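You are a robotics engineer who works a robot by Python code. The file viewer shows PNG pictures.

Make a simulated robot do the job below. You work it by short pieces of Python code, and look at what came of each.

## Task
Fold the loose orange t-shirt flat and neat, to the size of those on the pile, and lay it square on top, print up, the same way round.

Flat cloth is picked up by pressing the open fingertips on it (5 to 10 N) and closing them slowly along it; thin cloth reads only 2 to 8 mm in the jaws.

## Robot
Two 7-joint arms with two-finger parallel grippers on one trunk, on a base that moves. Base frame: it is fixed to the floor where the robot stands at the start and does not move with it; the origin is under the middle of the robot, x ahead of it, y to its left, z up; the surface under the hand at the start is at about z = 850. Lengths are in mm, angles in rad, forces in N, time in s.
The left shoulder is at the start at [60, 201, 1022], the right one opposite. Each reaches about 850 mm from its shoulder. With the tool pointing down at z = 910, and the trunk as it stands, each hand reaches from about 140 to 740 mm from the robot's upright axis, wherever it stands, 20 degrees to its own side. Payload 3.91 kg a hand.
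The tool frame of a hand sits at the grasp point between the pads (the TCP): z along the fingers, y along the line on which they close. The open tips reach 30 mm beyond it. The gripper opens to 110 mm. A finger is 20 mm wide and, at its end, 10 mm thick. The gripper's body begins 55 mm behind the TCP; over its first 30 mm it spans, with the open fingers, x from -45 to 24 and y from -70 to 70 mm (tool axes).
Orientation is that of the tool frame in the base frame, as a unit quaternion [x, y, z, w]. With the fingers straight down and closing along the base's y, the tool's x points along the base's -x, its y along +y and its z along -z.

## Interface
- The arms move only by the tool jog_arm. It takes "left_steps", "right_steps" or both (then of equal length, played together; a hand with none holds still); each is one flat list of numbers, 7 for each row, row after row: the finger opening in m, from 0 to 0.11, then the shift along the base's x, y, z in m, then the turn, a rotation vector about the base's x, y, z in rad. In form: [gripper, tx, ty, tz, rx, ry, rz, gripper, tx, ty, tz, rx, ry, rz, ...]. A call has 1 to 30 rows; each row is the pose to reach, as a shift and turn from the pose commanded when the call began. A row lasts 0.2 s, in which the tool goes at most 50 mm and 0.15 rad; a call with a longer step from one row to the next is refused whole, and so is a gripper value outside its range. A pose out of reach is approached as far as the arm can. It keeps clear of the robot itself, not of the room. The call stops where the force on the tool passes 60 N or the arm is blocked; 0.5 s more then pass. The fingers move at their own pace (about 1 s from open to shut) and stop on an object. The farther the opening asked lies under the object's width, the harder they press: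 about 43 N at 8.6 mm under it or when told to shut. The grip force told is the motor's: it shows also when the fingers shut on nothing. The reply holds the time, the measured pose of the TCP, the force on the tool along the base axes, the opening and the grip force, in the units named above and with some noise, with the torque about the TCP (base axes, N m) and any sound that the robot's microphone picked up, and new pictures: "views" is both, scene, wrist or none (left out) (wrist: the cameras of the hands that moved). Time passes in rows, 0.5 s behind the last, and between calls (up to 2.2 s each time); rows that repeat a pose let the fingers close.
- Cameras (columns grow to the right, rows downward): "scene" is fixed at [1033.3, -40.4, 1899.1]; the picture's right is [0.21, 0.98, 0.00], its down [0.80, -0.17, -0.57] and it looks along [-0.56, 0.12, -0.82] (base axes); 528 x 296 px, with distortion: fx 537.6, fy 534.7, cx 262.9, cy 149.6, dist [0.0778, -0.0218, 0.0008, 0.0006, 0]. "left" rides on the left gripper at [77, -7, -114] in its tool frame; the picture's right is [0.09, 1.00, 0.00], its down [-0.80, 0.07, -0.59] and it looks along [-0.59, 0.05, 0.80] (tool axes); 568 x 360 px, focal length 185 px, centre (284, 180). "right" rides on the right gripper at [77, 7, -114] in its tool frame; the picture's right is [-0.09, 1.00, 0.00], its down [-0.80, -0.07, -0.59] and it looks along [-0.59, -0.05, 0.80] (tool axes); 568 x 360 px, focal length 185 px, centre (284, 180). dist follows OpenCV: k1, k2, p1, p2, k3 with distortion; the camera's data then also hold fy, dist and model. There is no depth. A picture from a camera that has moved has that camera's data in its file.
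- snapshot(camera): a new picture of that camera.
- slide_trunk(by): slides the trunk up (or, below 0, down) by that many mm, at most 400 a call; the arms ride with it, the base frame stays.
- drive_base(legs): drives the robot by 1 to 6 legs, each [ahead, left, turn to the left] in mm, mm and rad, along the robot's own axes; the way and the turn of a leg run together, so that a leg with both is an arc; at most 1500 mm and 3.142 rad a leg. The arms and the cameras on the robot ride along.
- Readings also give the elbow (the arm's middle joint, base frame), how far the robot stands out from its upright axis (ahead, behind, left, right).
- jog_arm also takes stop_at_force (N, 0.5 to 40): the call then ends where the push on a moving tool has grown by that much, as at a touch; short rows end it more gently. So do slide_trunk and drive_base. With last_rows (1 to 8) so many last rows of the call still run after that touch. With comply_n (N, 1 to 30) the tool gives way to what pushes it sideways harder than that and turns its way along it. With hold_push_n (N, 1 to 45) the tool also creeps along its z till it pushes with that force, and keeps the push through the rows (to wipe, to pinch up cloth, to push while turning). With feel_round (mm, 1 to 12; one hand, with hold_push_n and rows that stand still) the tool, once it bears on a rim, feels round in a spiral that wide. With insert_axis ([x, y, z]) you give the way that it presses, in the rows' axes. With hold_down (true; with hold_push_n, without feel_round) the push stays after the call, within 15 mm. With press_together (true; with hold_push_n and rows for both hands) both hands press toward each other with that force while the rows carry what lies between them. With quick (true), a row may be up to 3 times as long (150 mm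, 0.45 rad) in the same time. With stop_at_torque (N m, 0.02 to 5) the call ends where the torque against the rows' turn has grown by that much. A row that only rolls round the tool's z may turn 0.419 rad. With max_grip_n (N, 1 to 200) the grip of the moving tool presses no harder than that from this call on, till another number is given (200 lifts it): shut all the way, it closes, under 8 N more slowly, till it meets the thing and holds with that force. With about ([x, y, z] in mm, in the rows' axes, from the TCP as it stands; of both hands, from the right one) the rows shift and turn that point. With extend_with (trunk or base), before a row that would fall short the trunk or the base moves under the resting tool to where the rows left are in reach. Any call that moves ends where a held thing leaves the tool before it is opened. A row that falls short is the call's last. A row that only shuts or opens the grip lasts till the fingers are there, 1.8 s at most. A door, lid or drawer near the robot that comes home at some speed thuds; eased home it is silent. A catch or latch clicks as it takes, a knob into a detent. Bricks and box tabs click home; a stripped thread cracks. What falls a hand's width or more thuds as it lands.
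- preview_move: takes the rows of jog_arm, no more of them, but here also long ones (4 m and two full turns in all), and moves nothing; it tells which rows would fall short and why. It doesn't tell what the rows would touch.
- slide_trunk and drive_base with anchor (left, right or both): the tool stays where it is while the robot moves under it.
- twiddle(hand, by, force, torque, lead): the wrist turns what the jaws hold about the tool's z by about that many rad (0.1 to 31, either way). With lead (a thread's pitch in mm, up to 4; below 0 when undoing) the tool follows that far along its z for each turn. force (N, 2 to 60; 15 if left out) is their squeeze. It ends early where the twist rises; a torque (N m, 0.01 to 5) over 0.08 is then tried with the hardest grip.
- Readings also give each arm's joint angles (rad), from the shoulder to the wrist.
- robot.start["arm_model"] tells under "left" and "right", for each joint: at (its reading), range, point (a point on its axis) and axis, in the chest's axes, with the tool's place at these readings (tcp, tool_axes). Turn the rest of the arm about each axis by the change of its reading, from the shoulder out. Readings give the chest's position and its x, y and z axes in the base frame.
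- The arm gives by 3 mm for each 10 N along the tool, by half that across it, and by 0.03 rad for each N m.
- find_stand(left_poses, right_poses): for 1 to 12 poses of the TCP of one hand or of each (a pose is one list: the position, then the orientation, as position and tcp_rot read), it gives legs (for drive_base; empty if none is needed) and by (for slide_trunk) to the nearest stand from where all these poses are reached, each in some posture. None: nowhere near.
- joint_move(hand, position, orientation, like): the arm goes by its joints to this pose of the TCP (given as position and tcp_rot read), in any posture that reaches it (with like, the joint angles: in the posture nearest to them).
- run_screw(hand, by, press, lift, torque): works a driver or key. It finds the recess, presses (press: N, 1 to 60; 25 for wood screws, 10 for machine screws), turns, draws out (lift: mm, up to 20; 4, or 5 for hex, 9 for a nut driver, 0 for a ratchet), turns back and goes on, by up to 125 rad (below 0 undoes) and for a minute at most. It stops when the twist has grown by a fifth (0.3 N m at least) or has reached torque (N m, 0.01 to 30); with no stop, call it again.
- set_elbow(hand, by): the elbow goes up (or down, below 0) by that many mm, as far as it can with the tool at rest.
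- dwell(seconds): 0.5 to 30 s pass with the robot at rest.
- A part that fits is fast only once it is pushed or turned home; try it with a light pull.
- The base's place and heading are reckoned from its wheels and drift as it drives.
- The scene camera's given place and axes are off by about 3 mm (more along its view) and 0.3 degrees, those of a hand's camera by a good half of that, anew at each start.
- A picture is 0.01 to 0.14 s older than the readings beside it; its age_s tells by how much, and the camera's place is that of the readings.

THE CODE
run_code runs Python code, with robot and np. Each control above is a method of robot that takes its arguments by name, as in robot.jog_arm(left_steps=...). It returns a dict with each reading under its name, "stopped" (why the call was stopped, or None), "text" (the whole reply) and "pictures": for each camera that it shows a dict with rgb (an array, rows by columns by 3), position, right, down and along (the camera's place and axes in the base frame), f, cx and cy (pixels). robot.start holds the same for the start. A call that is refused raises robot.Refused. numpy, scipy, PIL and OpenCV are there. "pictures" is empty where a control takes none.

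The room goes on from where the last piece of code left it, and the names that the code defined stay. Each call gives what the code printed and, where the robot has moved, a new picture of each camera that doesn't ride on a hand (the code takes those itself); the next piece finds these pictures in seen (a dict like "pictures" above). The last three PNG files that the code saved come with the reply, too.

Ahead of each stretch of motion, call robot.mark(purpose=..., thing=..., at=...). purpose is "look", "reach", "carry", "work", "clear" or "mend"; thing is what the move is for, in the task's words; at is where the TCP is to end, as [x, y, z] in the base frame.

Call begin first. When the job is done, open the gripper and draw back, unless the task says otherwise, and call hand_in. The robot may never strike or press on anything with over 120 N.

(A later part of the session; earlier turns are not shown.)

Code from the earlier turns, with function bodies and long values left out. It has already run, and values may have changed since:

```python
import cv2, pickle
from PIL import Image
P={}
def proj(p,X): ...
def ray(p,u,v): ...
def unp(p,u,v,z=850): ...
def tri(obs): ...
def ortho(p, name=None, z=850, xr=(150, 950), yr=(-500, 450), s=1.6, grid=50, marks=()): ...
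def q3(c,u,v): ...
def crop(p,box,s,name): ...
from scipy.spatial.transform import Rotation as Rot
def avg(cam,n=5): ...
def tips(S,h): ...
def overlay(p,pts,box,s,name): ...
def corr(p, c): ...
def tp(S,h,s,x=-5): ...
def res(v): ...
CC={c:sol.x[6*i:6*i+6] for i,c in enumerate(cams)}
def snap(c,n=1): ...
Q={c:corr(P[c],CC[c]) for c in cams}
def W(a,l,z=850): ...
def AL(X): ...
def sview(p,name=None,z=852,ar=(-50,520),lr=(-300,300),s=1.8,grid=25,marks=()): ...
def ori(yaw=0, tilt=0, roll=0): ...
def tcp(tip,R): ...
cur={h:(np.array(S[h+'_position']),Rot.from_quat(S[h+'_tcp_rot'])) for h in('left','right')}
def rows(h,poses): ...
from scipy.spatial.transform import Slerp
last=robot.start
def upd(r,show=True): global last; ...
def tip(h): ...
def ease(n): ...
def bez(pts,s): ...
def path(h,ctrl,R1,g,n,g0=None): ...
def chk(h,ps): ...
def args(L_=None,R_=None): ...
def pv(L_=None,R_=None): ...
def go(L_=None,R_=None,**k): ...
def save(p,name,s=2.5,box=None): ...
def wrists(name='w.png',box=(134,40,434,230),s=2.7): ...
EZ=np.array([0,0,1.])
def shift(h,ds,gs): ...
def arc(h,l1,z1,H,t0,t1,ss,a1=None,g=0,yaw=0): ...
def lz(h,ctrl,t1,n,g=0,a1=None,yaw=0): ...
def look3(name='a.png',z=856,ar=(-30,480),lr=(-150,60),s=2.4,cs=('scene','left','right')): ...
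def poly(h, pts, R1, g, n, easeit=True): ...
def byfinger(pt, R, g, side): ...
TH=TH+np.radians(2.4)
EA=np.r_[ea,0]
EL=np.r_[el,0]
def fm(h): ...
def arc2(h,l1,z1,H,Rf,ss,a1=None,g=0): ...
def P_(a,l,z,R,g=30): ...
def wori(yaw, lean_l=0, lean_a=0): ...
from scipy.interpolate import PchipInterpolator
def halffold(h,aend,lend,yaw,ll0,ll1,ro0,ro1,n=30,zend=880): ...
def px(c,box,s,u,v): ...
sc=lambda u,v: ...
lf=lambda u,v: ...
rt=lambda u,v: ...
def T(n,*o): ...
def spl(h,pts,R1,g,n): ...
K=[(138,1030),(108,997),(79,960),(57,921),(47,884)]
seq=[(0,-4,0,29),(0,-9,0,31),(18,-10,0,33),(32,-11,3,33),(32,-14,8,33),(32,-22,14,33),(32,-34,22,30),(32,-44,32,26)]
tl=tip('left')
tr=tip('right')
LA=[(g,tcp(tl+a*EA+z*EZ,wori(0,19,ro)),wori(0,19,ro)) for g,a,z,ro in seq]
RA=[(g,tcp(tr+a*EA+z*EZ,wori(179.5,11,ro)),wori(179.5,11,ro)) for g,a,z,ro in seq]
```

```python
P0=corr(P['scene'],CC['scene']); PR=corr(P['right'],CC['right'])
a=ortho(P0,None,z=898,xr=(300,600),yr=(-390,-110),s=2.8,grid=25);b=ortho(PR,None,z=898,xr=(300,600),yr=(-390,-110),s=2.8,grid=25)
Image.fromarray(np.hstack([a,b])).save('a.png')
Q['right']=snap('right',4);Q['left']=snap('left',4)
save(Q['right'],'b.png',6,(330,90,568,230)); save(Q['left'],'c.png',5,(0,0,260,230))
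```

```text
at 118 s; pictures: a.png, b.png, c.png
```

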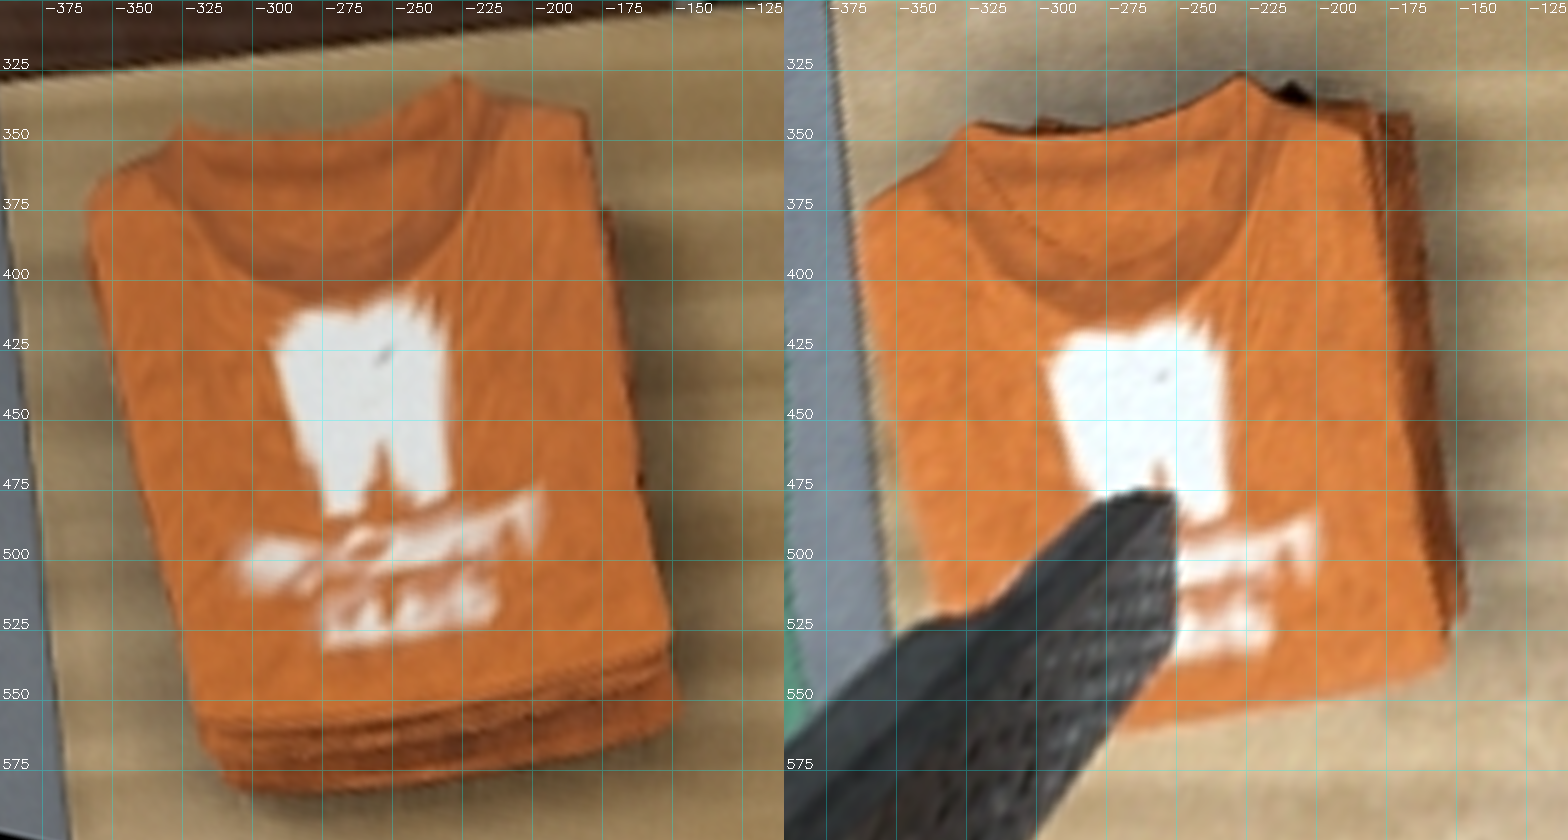

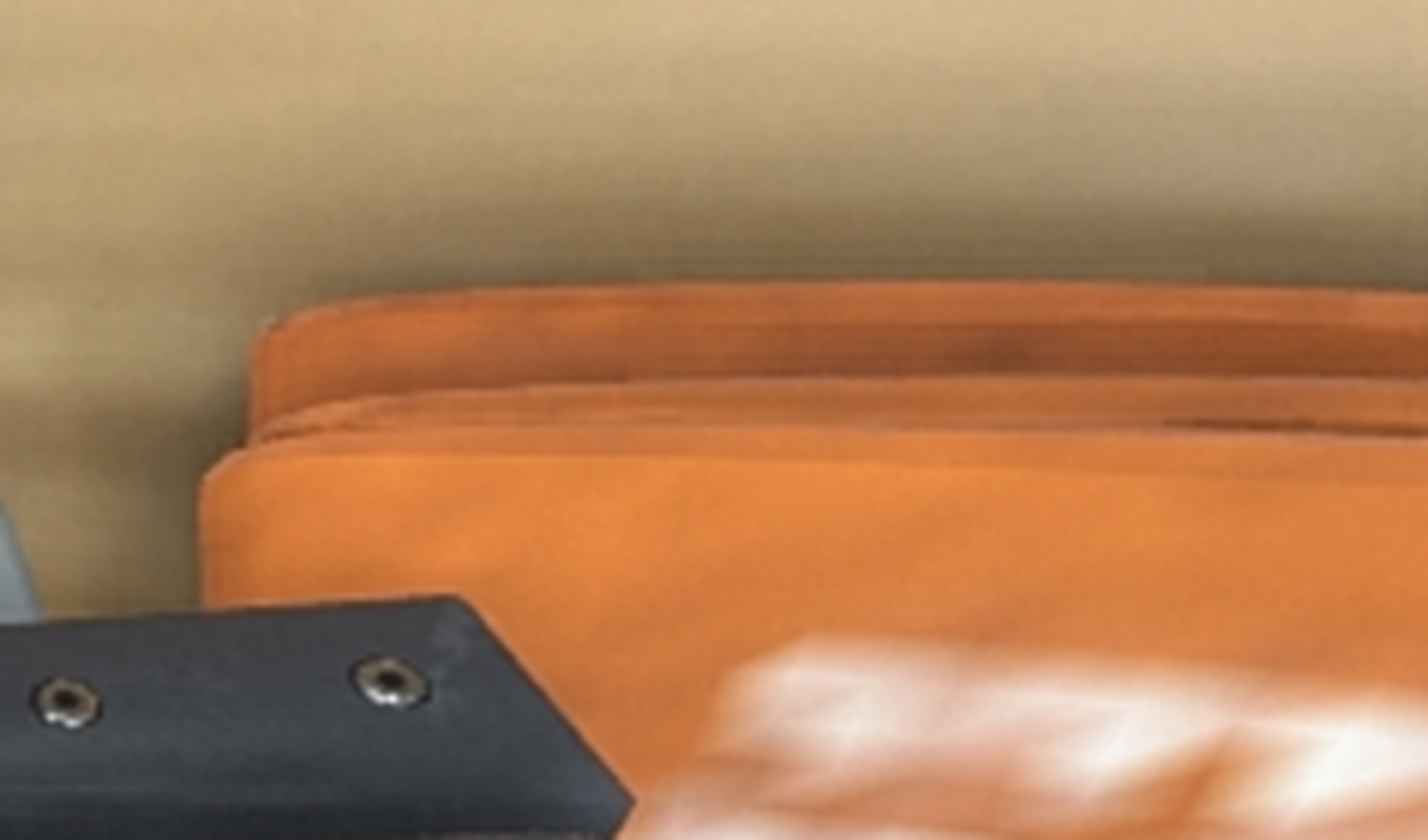

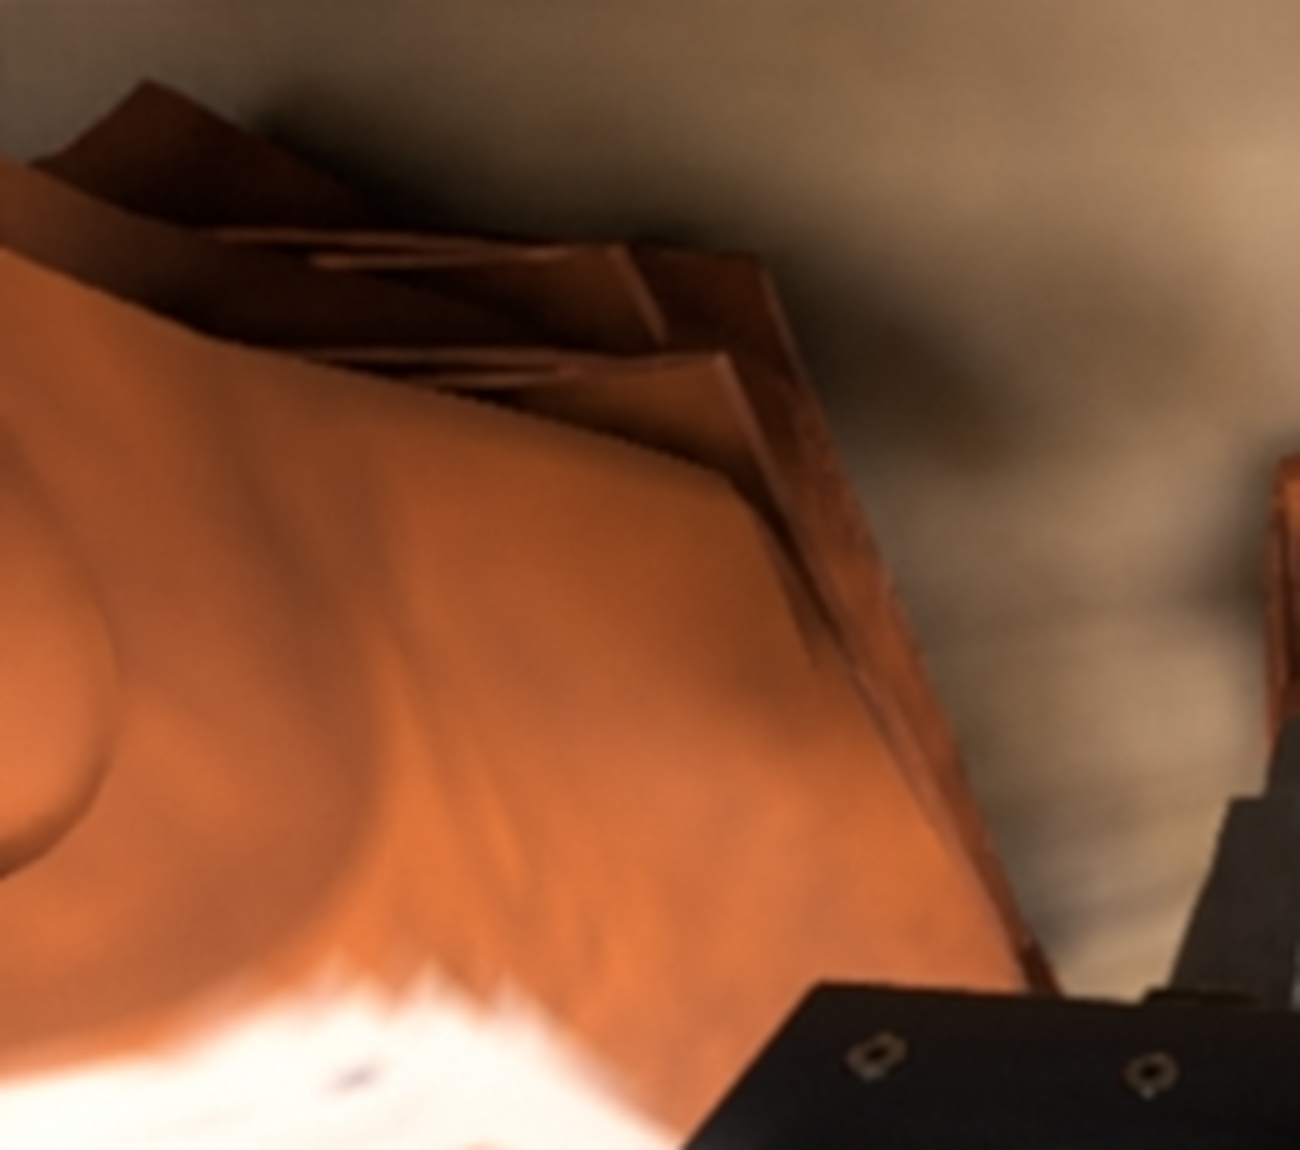

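```python
RL=wori(0,10); RR=wori(179.5,0)
LA=path('left',[W(20,-54,918),W(38,-53,900)],RL,52,7); RA=path('right',[W(15,78,920),W(35,76,900)],RR,52,7)
pv(LA,RA)
robot.mark(purpose='reach',thing='open end of the folded t-shirt',at=[float(x) for x in tcp(W(38,-53,858),RL)])
r=go(LA,RA)
wrists('w.png',box=(104,50,464,230),s=2.2)
Image.fromarray(np.hstack([sview(Q['right'],z=870,ar=(-40,110),lr=(-20,130),s=5,marks=fm('right')),sview(Q['left'],z=870,ar=(-40,110),lr=(-110,40),s=5,marks=fm('left'))])).save('b.png')
Q['scene']=snap('scene',4); save(Q['scene'],'c.png',8,(150,140,330,270))
```

```text
[array([9.57 , 0.099]), array([10.567,  0.1  ])] every row is in reach
t 120.1 stopped None
  left tip [398.6 -61.9 900.6] AL [ 38.7 -52.7] F [0.3, -0.4, -0.6] gap 51.7 grip 0.1
  right tip [526.2 -45.4 899.2] AL [36. 76.] F [0.1, 0.0, 0.0] gap 51.7 grip 0.1
at 120 s; pictures: scene, w.png, b.png, c.png
```

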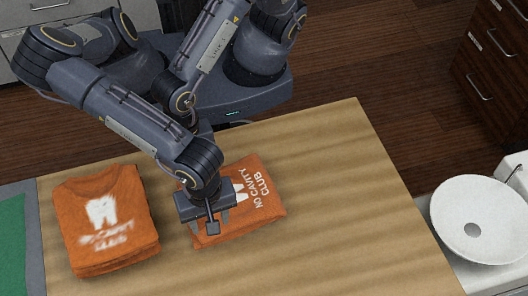

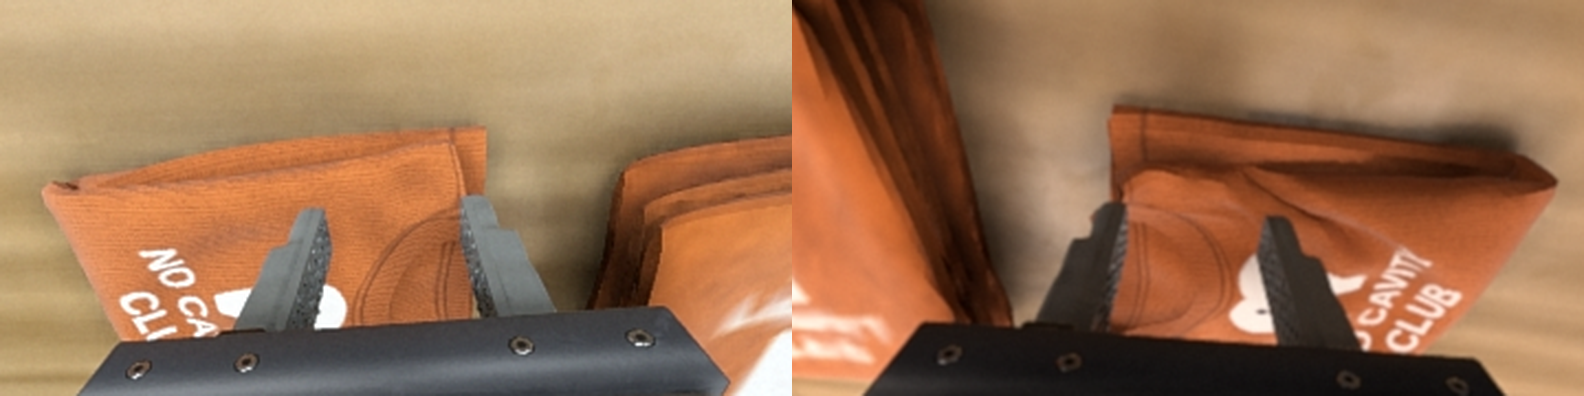

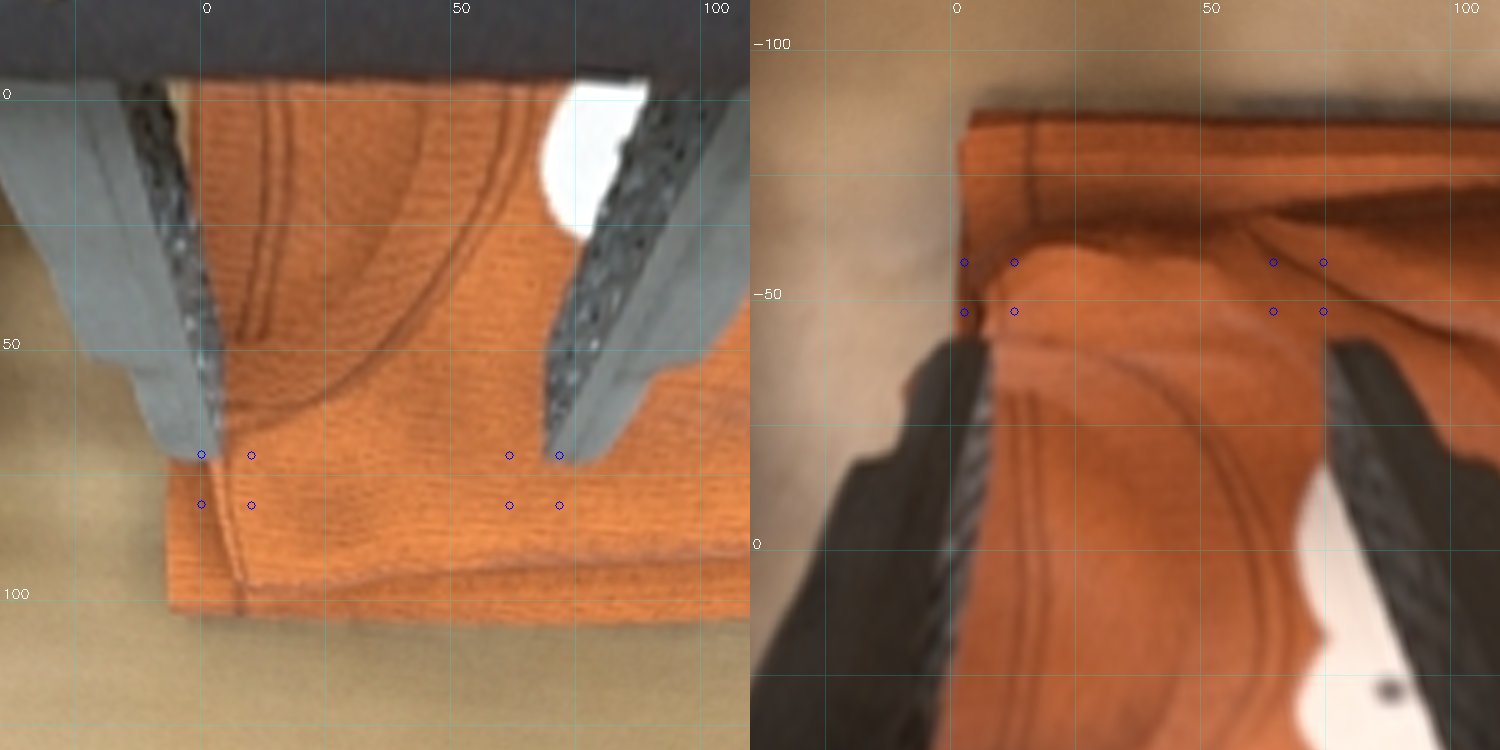

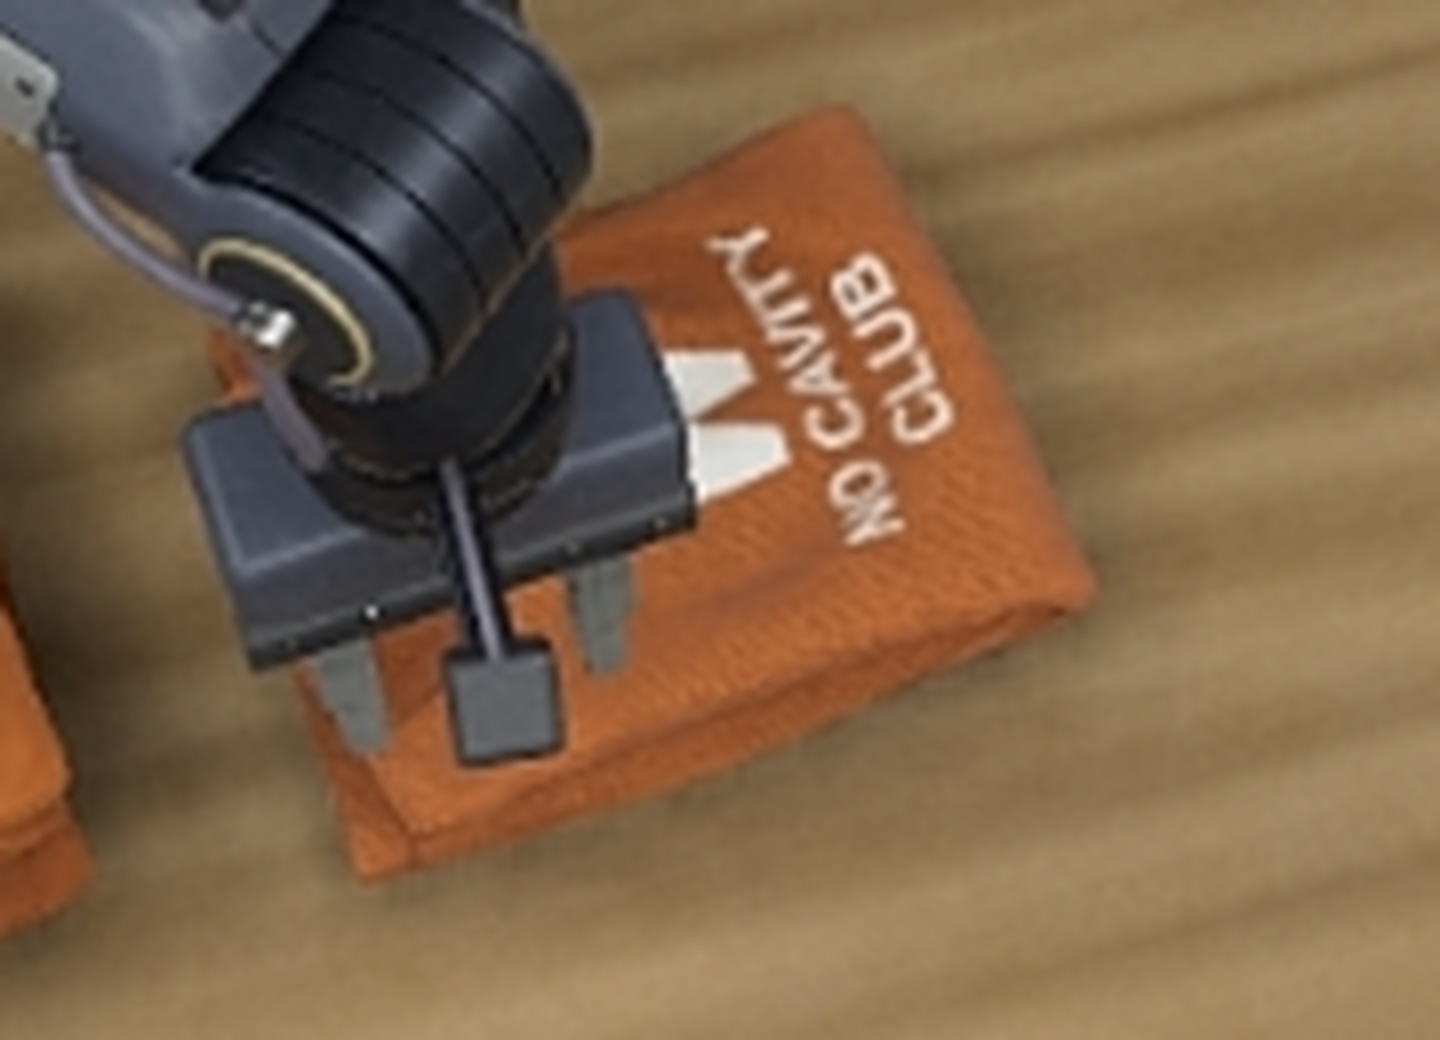

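```python
TP=np.radians(10.5); ep=np.array([np.cos(TP),np.sin(TP)]); eq=np.array([-ep[1],ep[0]]); Op=np.array([348.,-272.])
EP=np.r_[ep,0];EQ=np.r_[eq,0]
def WP(p,q,z): return np.r_[Op+p*ep+q*eq,z]
def PQ(X): d=np.asarray(X)[...,:2]-Op; return np.stack([d@ep,d@eq],-1)
PSI=TP-(TH+np.pi/2)
def pair(C,psi,roll,g,base):
    C0=(base['left'][0]+base['right'][0])/2
    M=Rot.from_rotvec([0,0,psi])*Rot.from_rotvec(EL*np.radians(roll))
    return [(g,tcp(C+M.apply(base[h][0]-C0),M*base[h][1]),M*base[h][1]) for h in('left','right')]
base={'left':(W(41,-49,859),RL),'right':(W(38,76,859),RR)}
C0=(base['left'][0]+base['right'][0])/2
for ro in (0,15,25):
    seq=[pair(C0,0,0,52,base),pair(C0+30*EA+100*EZ,0,0,0,base),pair(C0+30*EA+190*EZ,PSI*.15,ro*.3,0,base),pair(WP(150,110,1078),PSI*.5,ro*.7,0,base),pair(WP(190,20,1078),PSI*.9,ro,0,base),pair(WP(200,-6,1050),PSI,ro,0,base),pair(WP(130,-6,990),PSI,ro/2,0,base),pair(WP(64,-6,910),PSI,0,0,base),pair(WP(43,-6,908),PSI,0,52,base)]
    pv([s[0] for s in seq],[s[1] for s in seq])
```

```text
[array([105.889,   0.615]), array([148.722,   0.615])] every row is in reach
[array([104.403,   0.62 ]), array([150.618,   0.62 ])] every row is in reach
[array([104.403,   0.628]), array([151.753,   0.628])] every row is in reach
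at 120 s; pictures: scene
```

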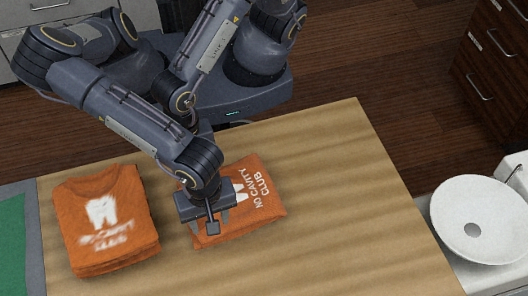

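```python
tq0={h:np.array(last[h+'_ft_torque']) for h in cur}; print(tq0)
LA=path('left',[W(41,-49.5,885),W(41,-49.5,866)],RL,52,4); RA=path('right',[W(38,76,885),W(38,76,866)],RR,52,4)
r=go(LA,RA)
r=go(shift('left',[-2*EZ]*5,[52]*5),shift('right',[-2*EZ]*5,[52]*5),hold_push_n=8)
def bal():
    for h in cur:
        F=np.array(last[h+'_contact_force']); Tq=np.array(last[h+'_ft_torque'])*1000
        Tt=Tq+np.cross(cur[h][0]-tip(h),F)
        print(h,'centre of push along a (mm):',round(Tt@EL/F[2],1),F,last[h+'_ft_torque'])
bal()
wrists('w.png',box=(134,70,434,230),s=2.7)
```

```text
{'left': array([0.06, 0.04, 0.  ]), 'right': array([0.01, 0.01, 0.01])}
t 122.1 stopped None
  left tip [400.9 -59.7 866.3] AL [ 40.5 -50. ] F [0.2, 0.1, 0.2] gap 51.7 grip 0.3
  right tip [525.7 -43.9 866.2] AL [37.6 75.7] F [0.1, 0.0, 0.4] gap 51.7 grip 0.1
t 123.7 stopped None
  left tip [402.2 -59.5 858.6] AL [ 40.5 -48.7] F [-1.9, -0.2, 7.1] gap 51.7 grip 0.1
  right tip [525.5 -42.9 858.4] AL [38.6 75.7] F [-0.1, -0.7, 6.1] gap 51.7 grip 0.1
left centre of push along a (mm): 10.2 [-1.9 -0.2  7.1] [0.06, 0.1, 0.01]
right centre of push along a (mm): 21.7 [-0.1 -0.7  6.1] [0.11, 0.03, 0.02]
at 124 s; pictures: scene, w.png
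```

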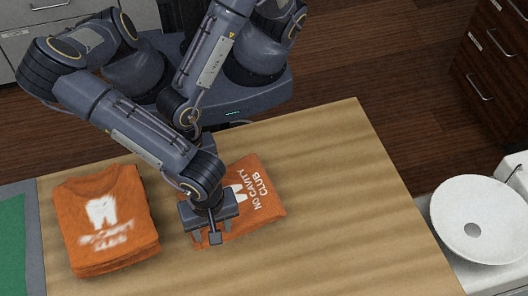

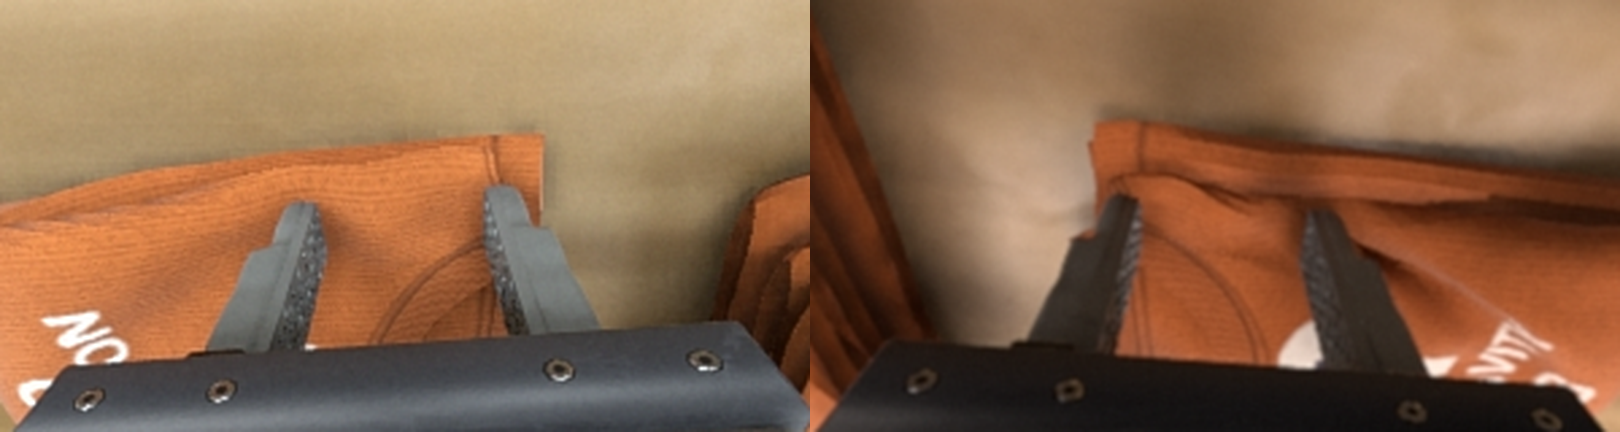

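```python
tl=tip('left');tr=tip('right')
seq=[(52,.4),(52,.45),(46,.45),(40,.5),(34,.58),(28,.68),(22,.8),(0,.95),(0,1),(0,1),(0,1),(0,1)]
LA=[(g,tcp(tl,wori(0,10,2.2*f)),wori(0,10,2.2*f)) for g,f in seq]
RA=[(g,tcp(tr,wori(179.5,0,4*f)),wori(179.5,0,4*f)) for g,f in seq]
r=go(LA,RA,hold_push_n=8)
bal()
wrists('w.png',box=(134,70,434,230),s=2.7); Q['scene']=snap('scene',4); save(Q['scene'],'c.png',8,(150,140,330,270))
```

```text
t 126.9 stopped None
  left tip [403.2 -59.9 860.7] AL [ 40.  -47.8] F [1.6, 0.2, 8.7] gap 8.5 grip 38.2
  right tip [526.  -42.6 858.5] AL [38.8 76.2] F [-0.8, -0.2, 8.4] gap 8.2 grip 21.7
left centre of push along a (mm): -6.5 [1.6 0.2 8.7] [-0.05, 0.01, 0.02]
right centre of push along a (mm): 1.2 [-0.8 -0.2  8.4] [0.02, 0.02, 0.02]
at 127 s; pictures: scene, w.png, c.png
```

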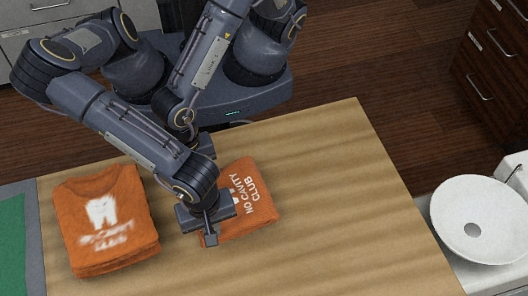

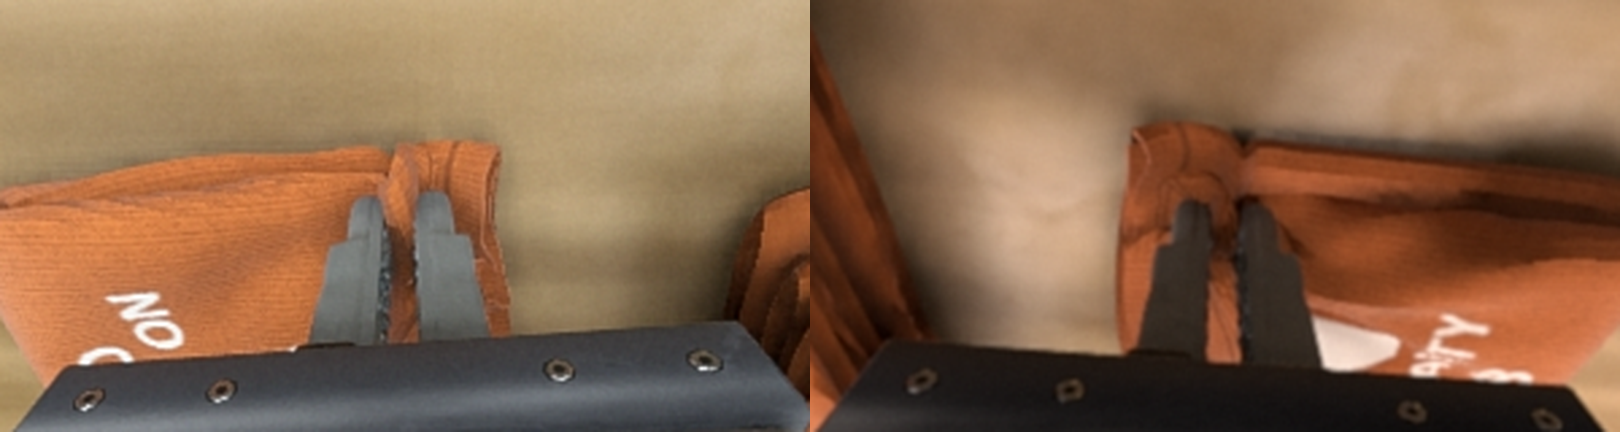

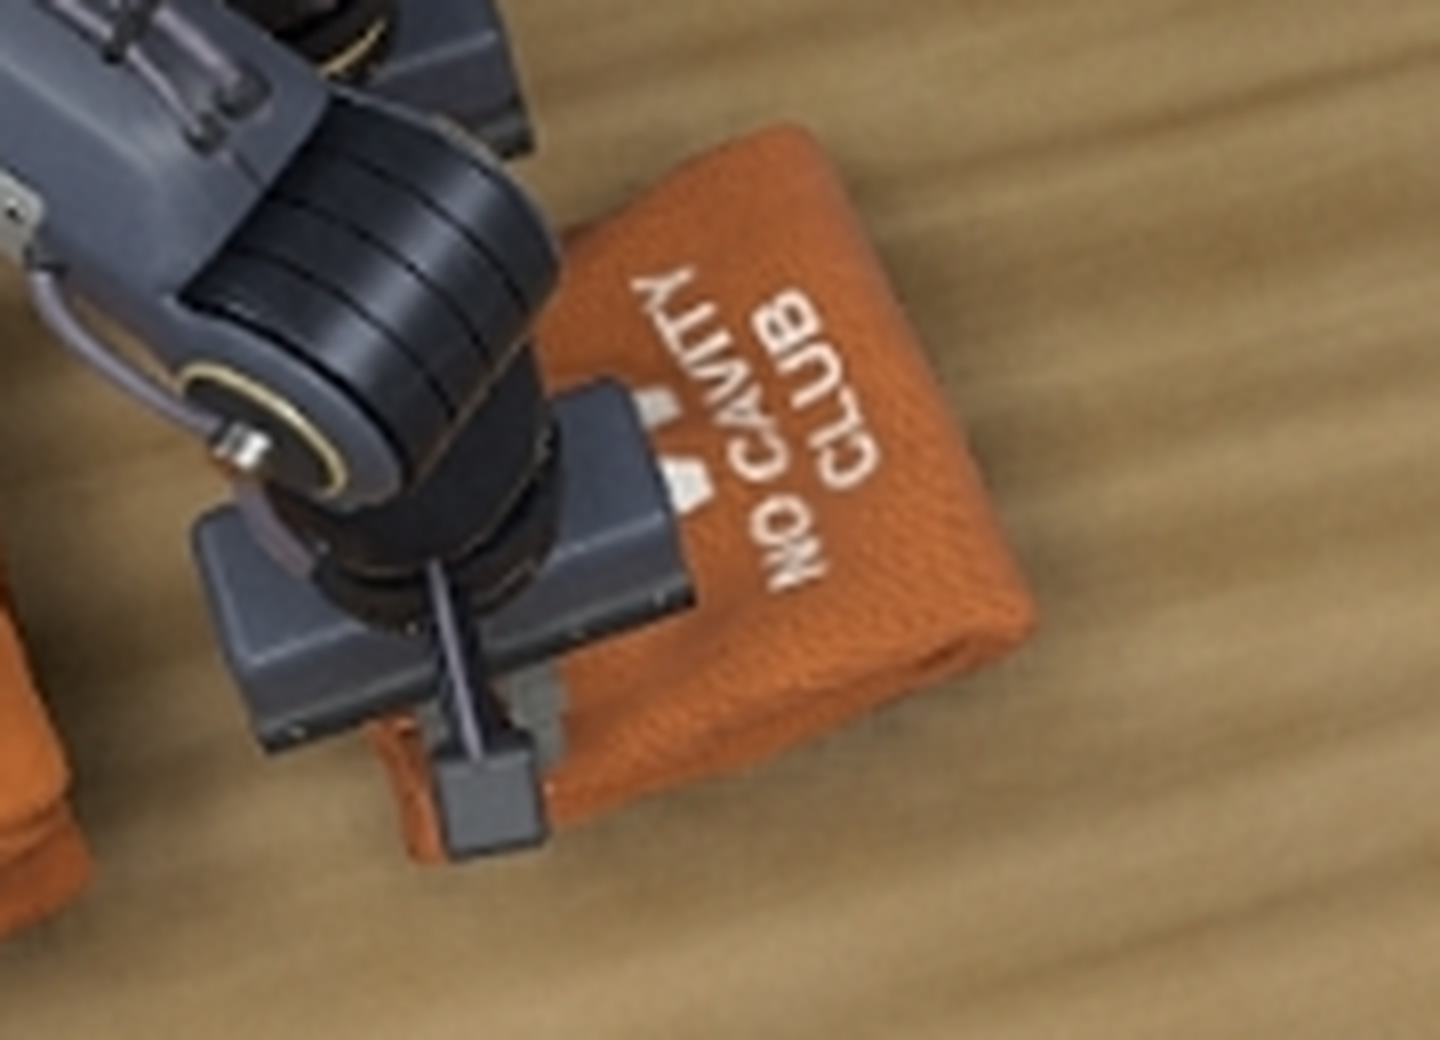

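```python
base={h:(tip(h),cur[h][1]) for h in cur}; C0=(base['left'][0]+base['right'][0])/2
print(AL(C0),C0)
robot.mark(purpose='carry',thing='folded t-shirt to the pile',at=[float(x) for x in WP(65,56,935)])
seq=[pair(C0+bez([0*EZ,40*EZ+4*EA,75*EZ+22*EA],s),0,0,0,base) for s in ease(7)]
r=go([s[0] for s in seq],[s[1] for s in seq])
wrists('w.png',box=(134,70,434,230),s=2.7); Q['scene']=snap('scene',4); save(Q['scene'],'c.png',8,(150,140,330,270))
```

```text
[39.40399101 14.2015752 ] [464.59658252 -51.27134652 859.57829881]
t 128.9 stopped None
  left tip [399.5 -37.9 931.8] AL [ 62.3 -48.2] F [0.6, 0.5, -0.4] gap 8.2 grip 36.3
  right tip [523.  -21.7 930.4] AL [60.  76.4] F [-0.5, -0.2, -0.5] gap 7.8 grip 21.5
at 130 s; pictures: scene, w.png, c.png
```

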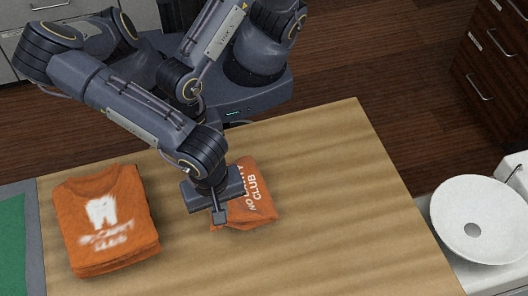

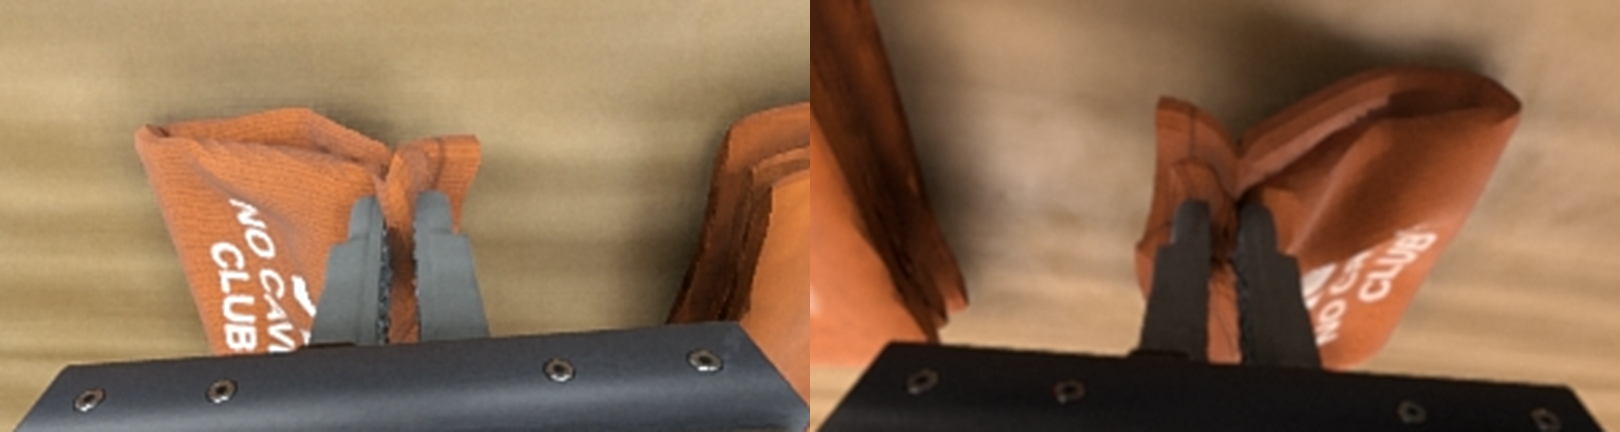

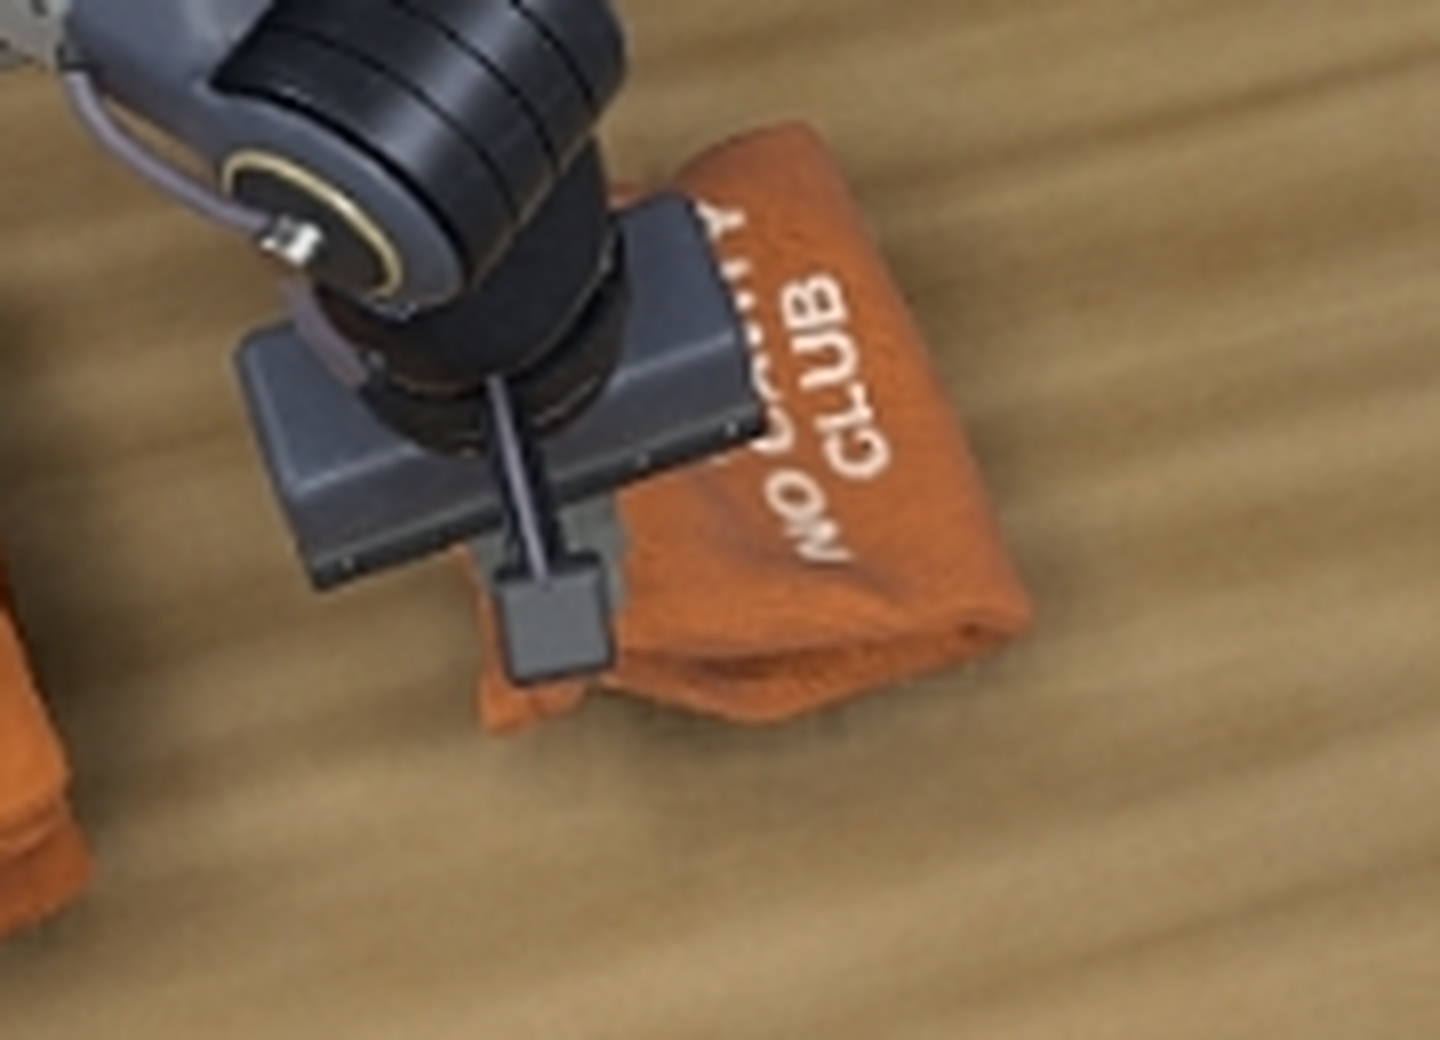

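```python
Cc=(tip('left')+tip('right'))/2
K=np.array([np.r_[Cc,0,0],np.r_[C0+38*EA+145*EZ,0.02,2],np.r_[C0+20*EA+205*EZ,0.2,5],np.r_[WP(160,110,1082),0.6,9],np.r_[WP(178,20,1076),0.93,12],np.r_[WP(182,-7,1064),1,12]])
tk=np.array([0,.18,.38,.64,.88,1])
f=PchipInterpolator(tk,K)
seq=[]
for s in ease(28):
    v=f(min(s,1.)); seq.append(pair(v[:3],PSI*v[3],v[4],0,base))
LA=[s[0] for s in seq];RA=[s[1] for s in seq]
pv(LA,RA)
```

```text
[array([19.529,  0.132]), array([31.473,  0.132])] every row is in reach
at 130 s; pictures: scene
```

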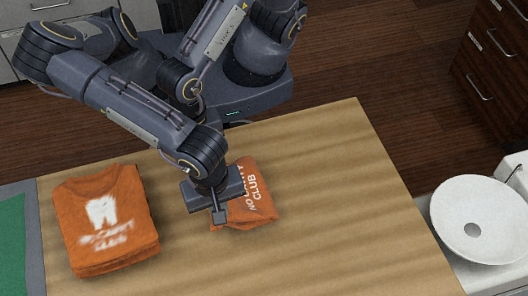

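```python
r=go(LA,RA)
for h in cur: print(h,PQ(tip(h)).round(1))
wrists('w.png',box=(104,20,464,230),s=2.2); Q['scene']=snap('scene',4); save(Q['scene'],'c.png',7,(10,140,210,296))
```

```text
t 137.0 stopped None
  left tip [ 517.  -184.4 1065.5] AL [-100.    46.3] F [0.2, -0.6, -0.6] gap 6.8 grip 30.6
  right tip [ 538.6 -306.9 1062.2] AL [-224.4   49.3] F [0.1, 0.0, -0.3] gap 7.5 grip 20.3
left [182.2  55.4]
right [181.  -69.1]
at 137 s; pictures: scene, w.png, c.png
```

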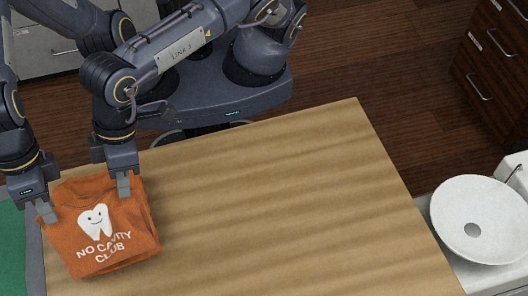

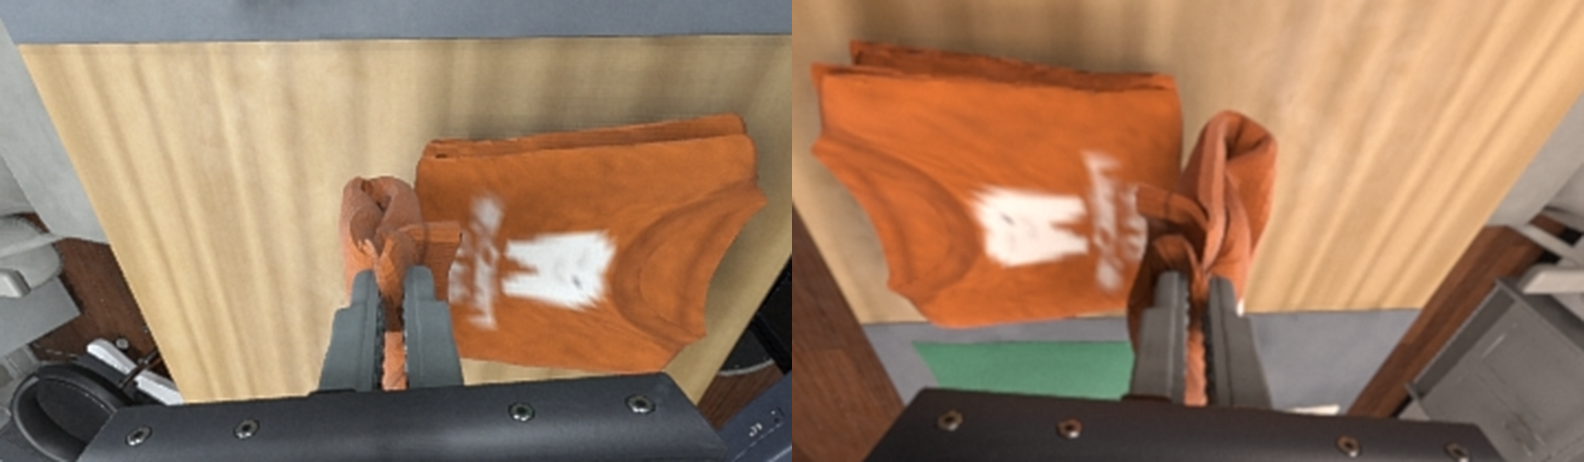

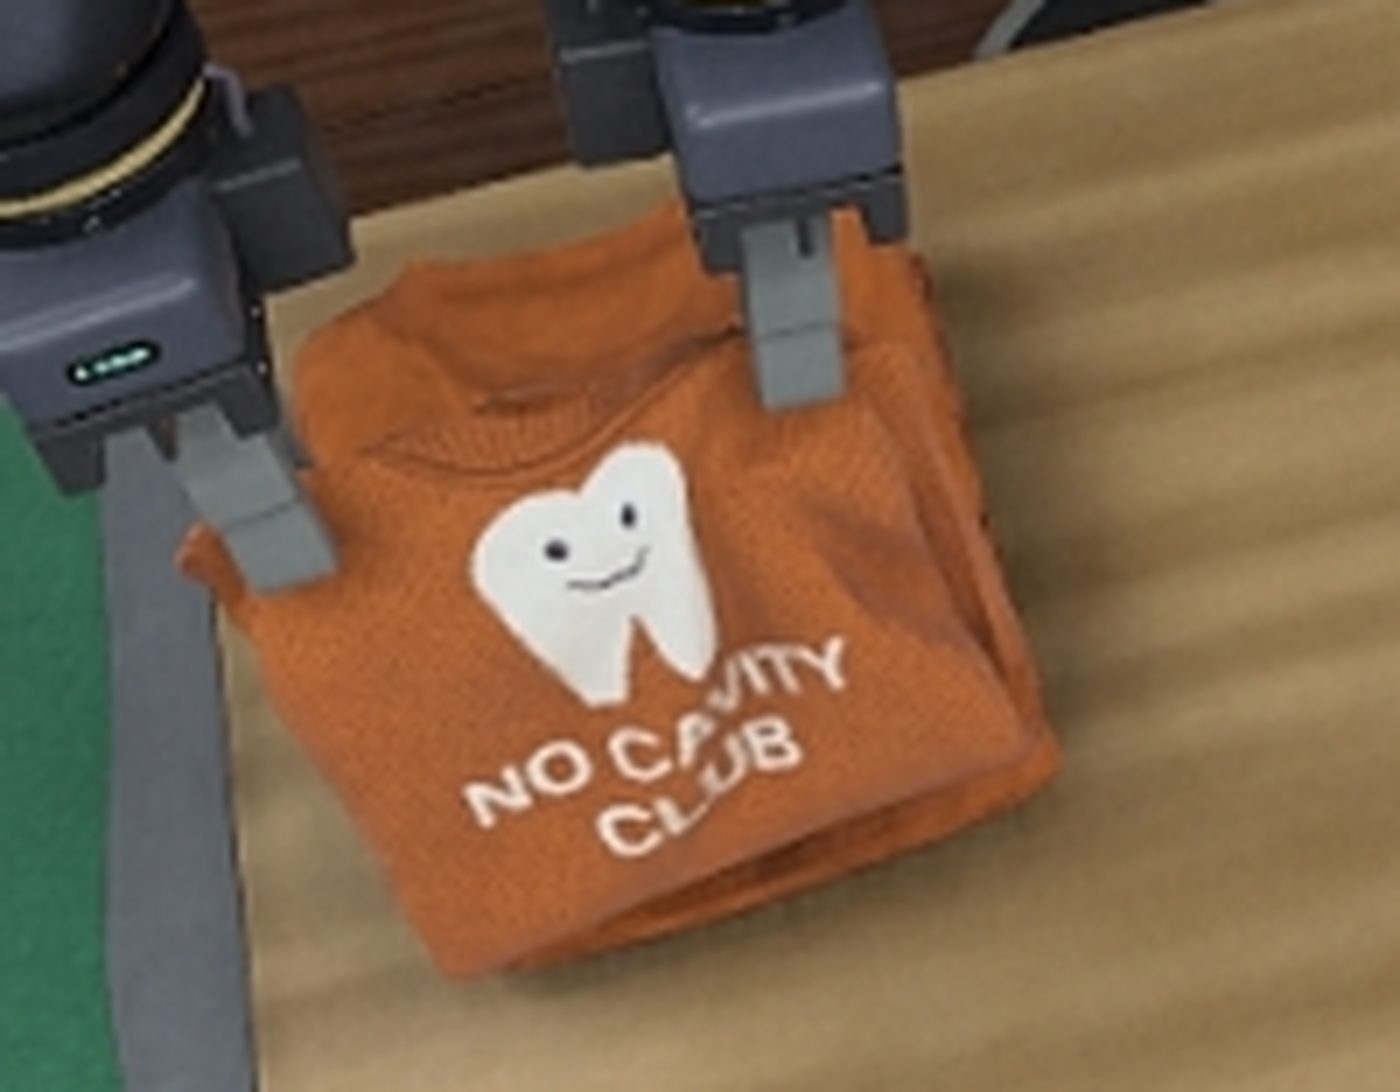

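```python
def T2(n,*o):
    X,e=tri(o); print(n,PQ(X).round(1),X[2],np.abs(e).max())
sc=lambda u,v:px('scene',(10,140),7,u,v); rt=lambda u,v:px('right',(104,20),2.2,u,v); lf=lambda u,v:px('left',(104,20),2.2,u-792,v)
T2('left corner',sc(1040,745),lf(1238,114))
T2('right corner',sc(448,972),rt(365,179))
def pview(p,z,pr=(-50,260),qr=(-130,130),s=3,marks=()):
    Qg,Pg=np.meshgrid(np.arange(qr[0],qr[1],1/s),np.arange(pr[0],pr[1],1/s))
    Wd=np.concatenate([Op+Pg[...,None]*ep+Qg[...,None]*eq,np.full(Pg.shape+(1,),z)],-1)
    uv=proj(p,Wd).astype(np.float32); im=cv2.remap(p['rgb'],uv[...,0],uv[...,1],cv2.INTER_CUBIC).copy(); ov=im.copy()
    for v in range(-200,300,25):
        cv2.line(ov,(0,int((v-pr[0])*s)),(im.shape[1],int((v-pr[0])*s)),(0,255,255),1); cv2.line(ov,(int((v-qr[0])*s),0),(int((v-qr[0])*s),im.shape[0]),(0,255,255),1)
    im=cv2.addWeighted(im,.8,ov,.2,0)
    for v in range(-200,300,50):
        cv2.putText(im,str(v),(2,int((v-pr[0])*s)-2),0,.45,(255,255,255),1); cv2.putText(im,str(v),(int((v-qr[0])*s)+2,12),0,.45,(255,255,255),1)
    cv2.rectangle(im,(int((-88-qr[0])*s),int((0-pr[0])*s)),(int((88-qr[0])*s),int((209-pr[0])*s)),(0,0,255),1)
    return im
Image.fromarray(np.hstack([pview(P0,898,s=2),pview(Q['right'],898,s=2),pview(Q['left'],898,s=2)])).save('a.png')
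```

```text
left corner [237.5  83.6] 936.9 1.1
right corner [234.6 -79.6] 927.2 0.1
at 137 s; pictures: a.png
```

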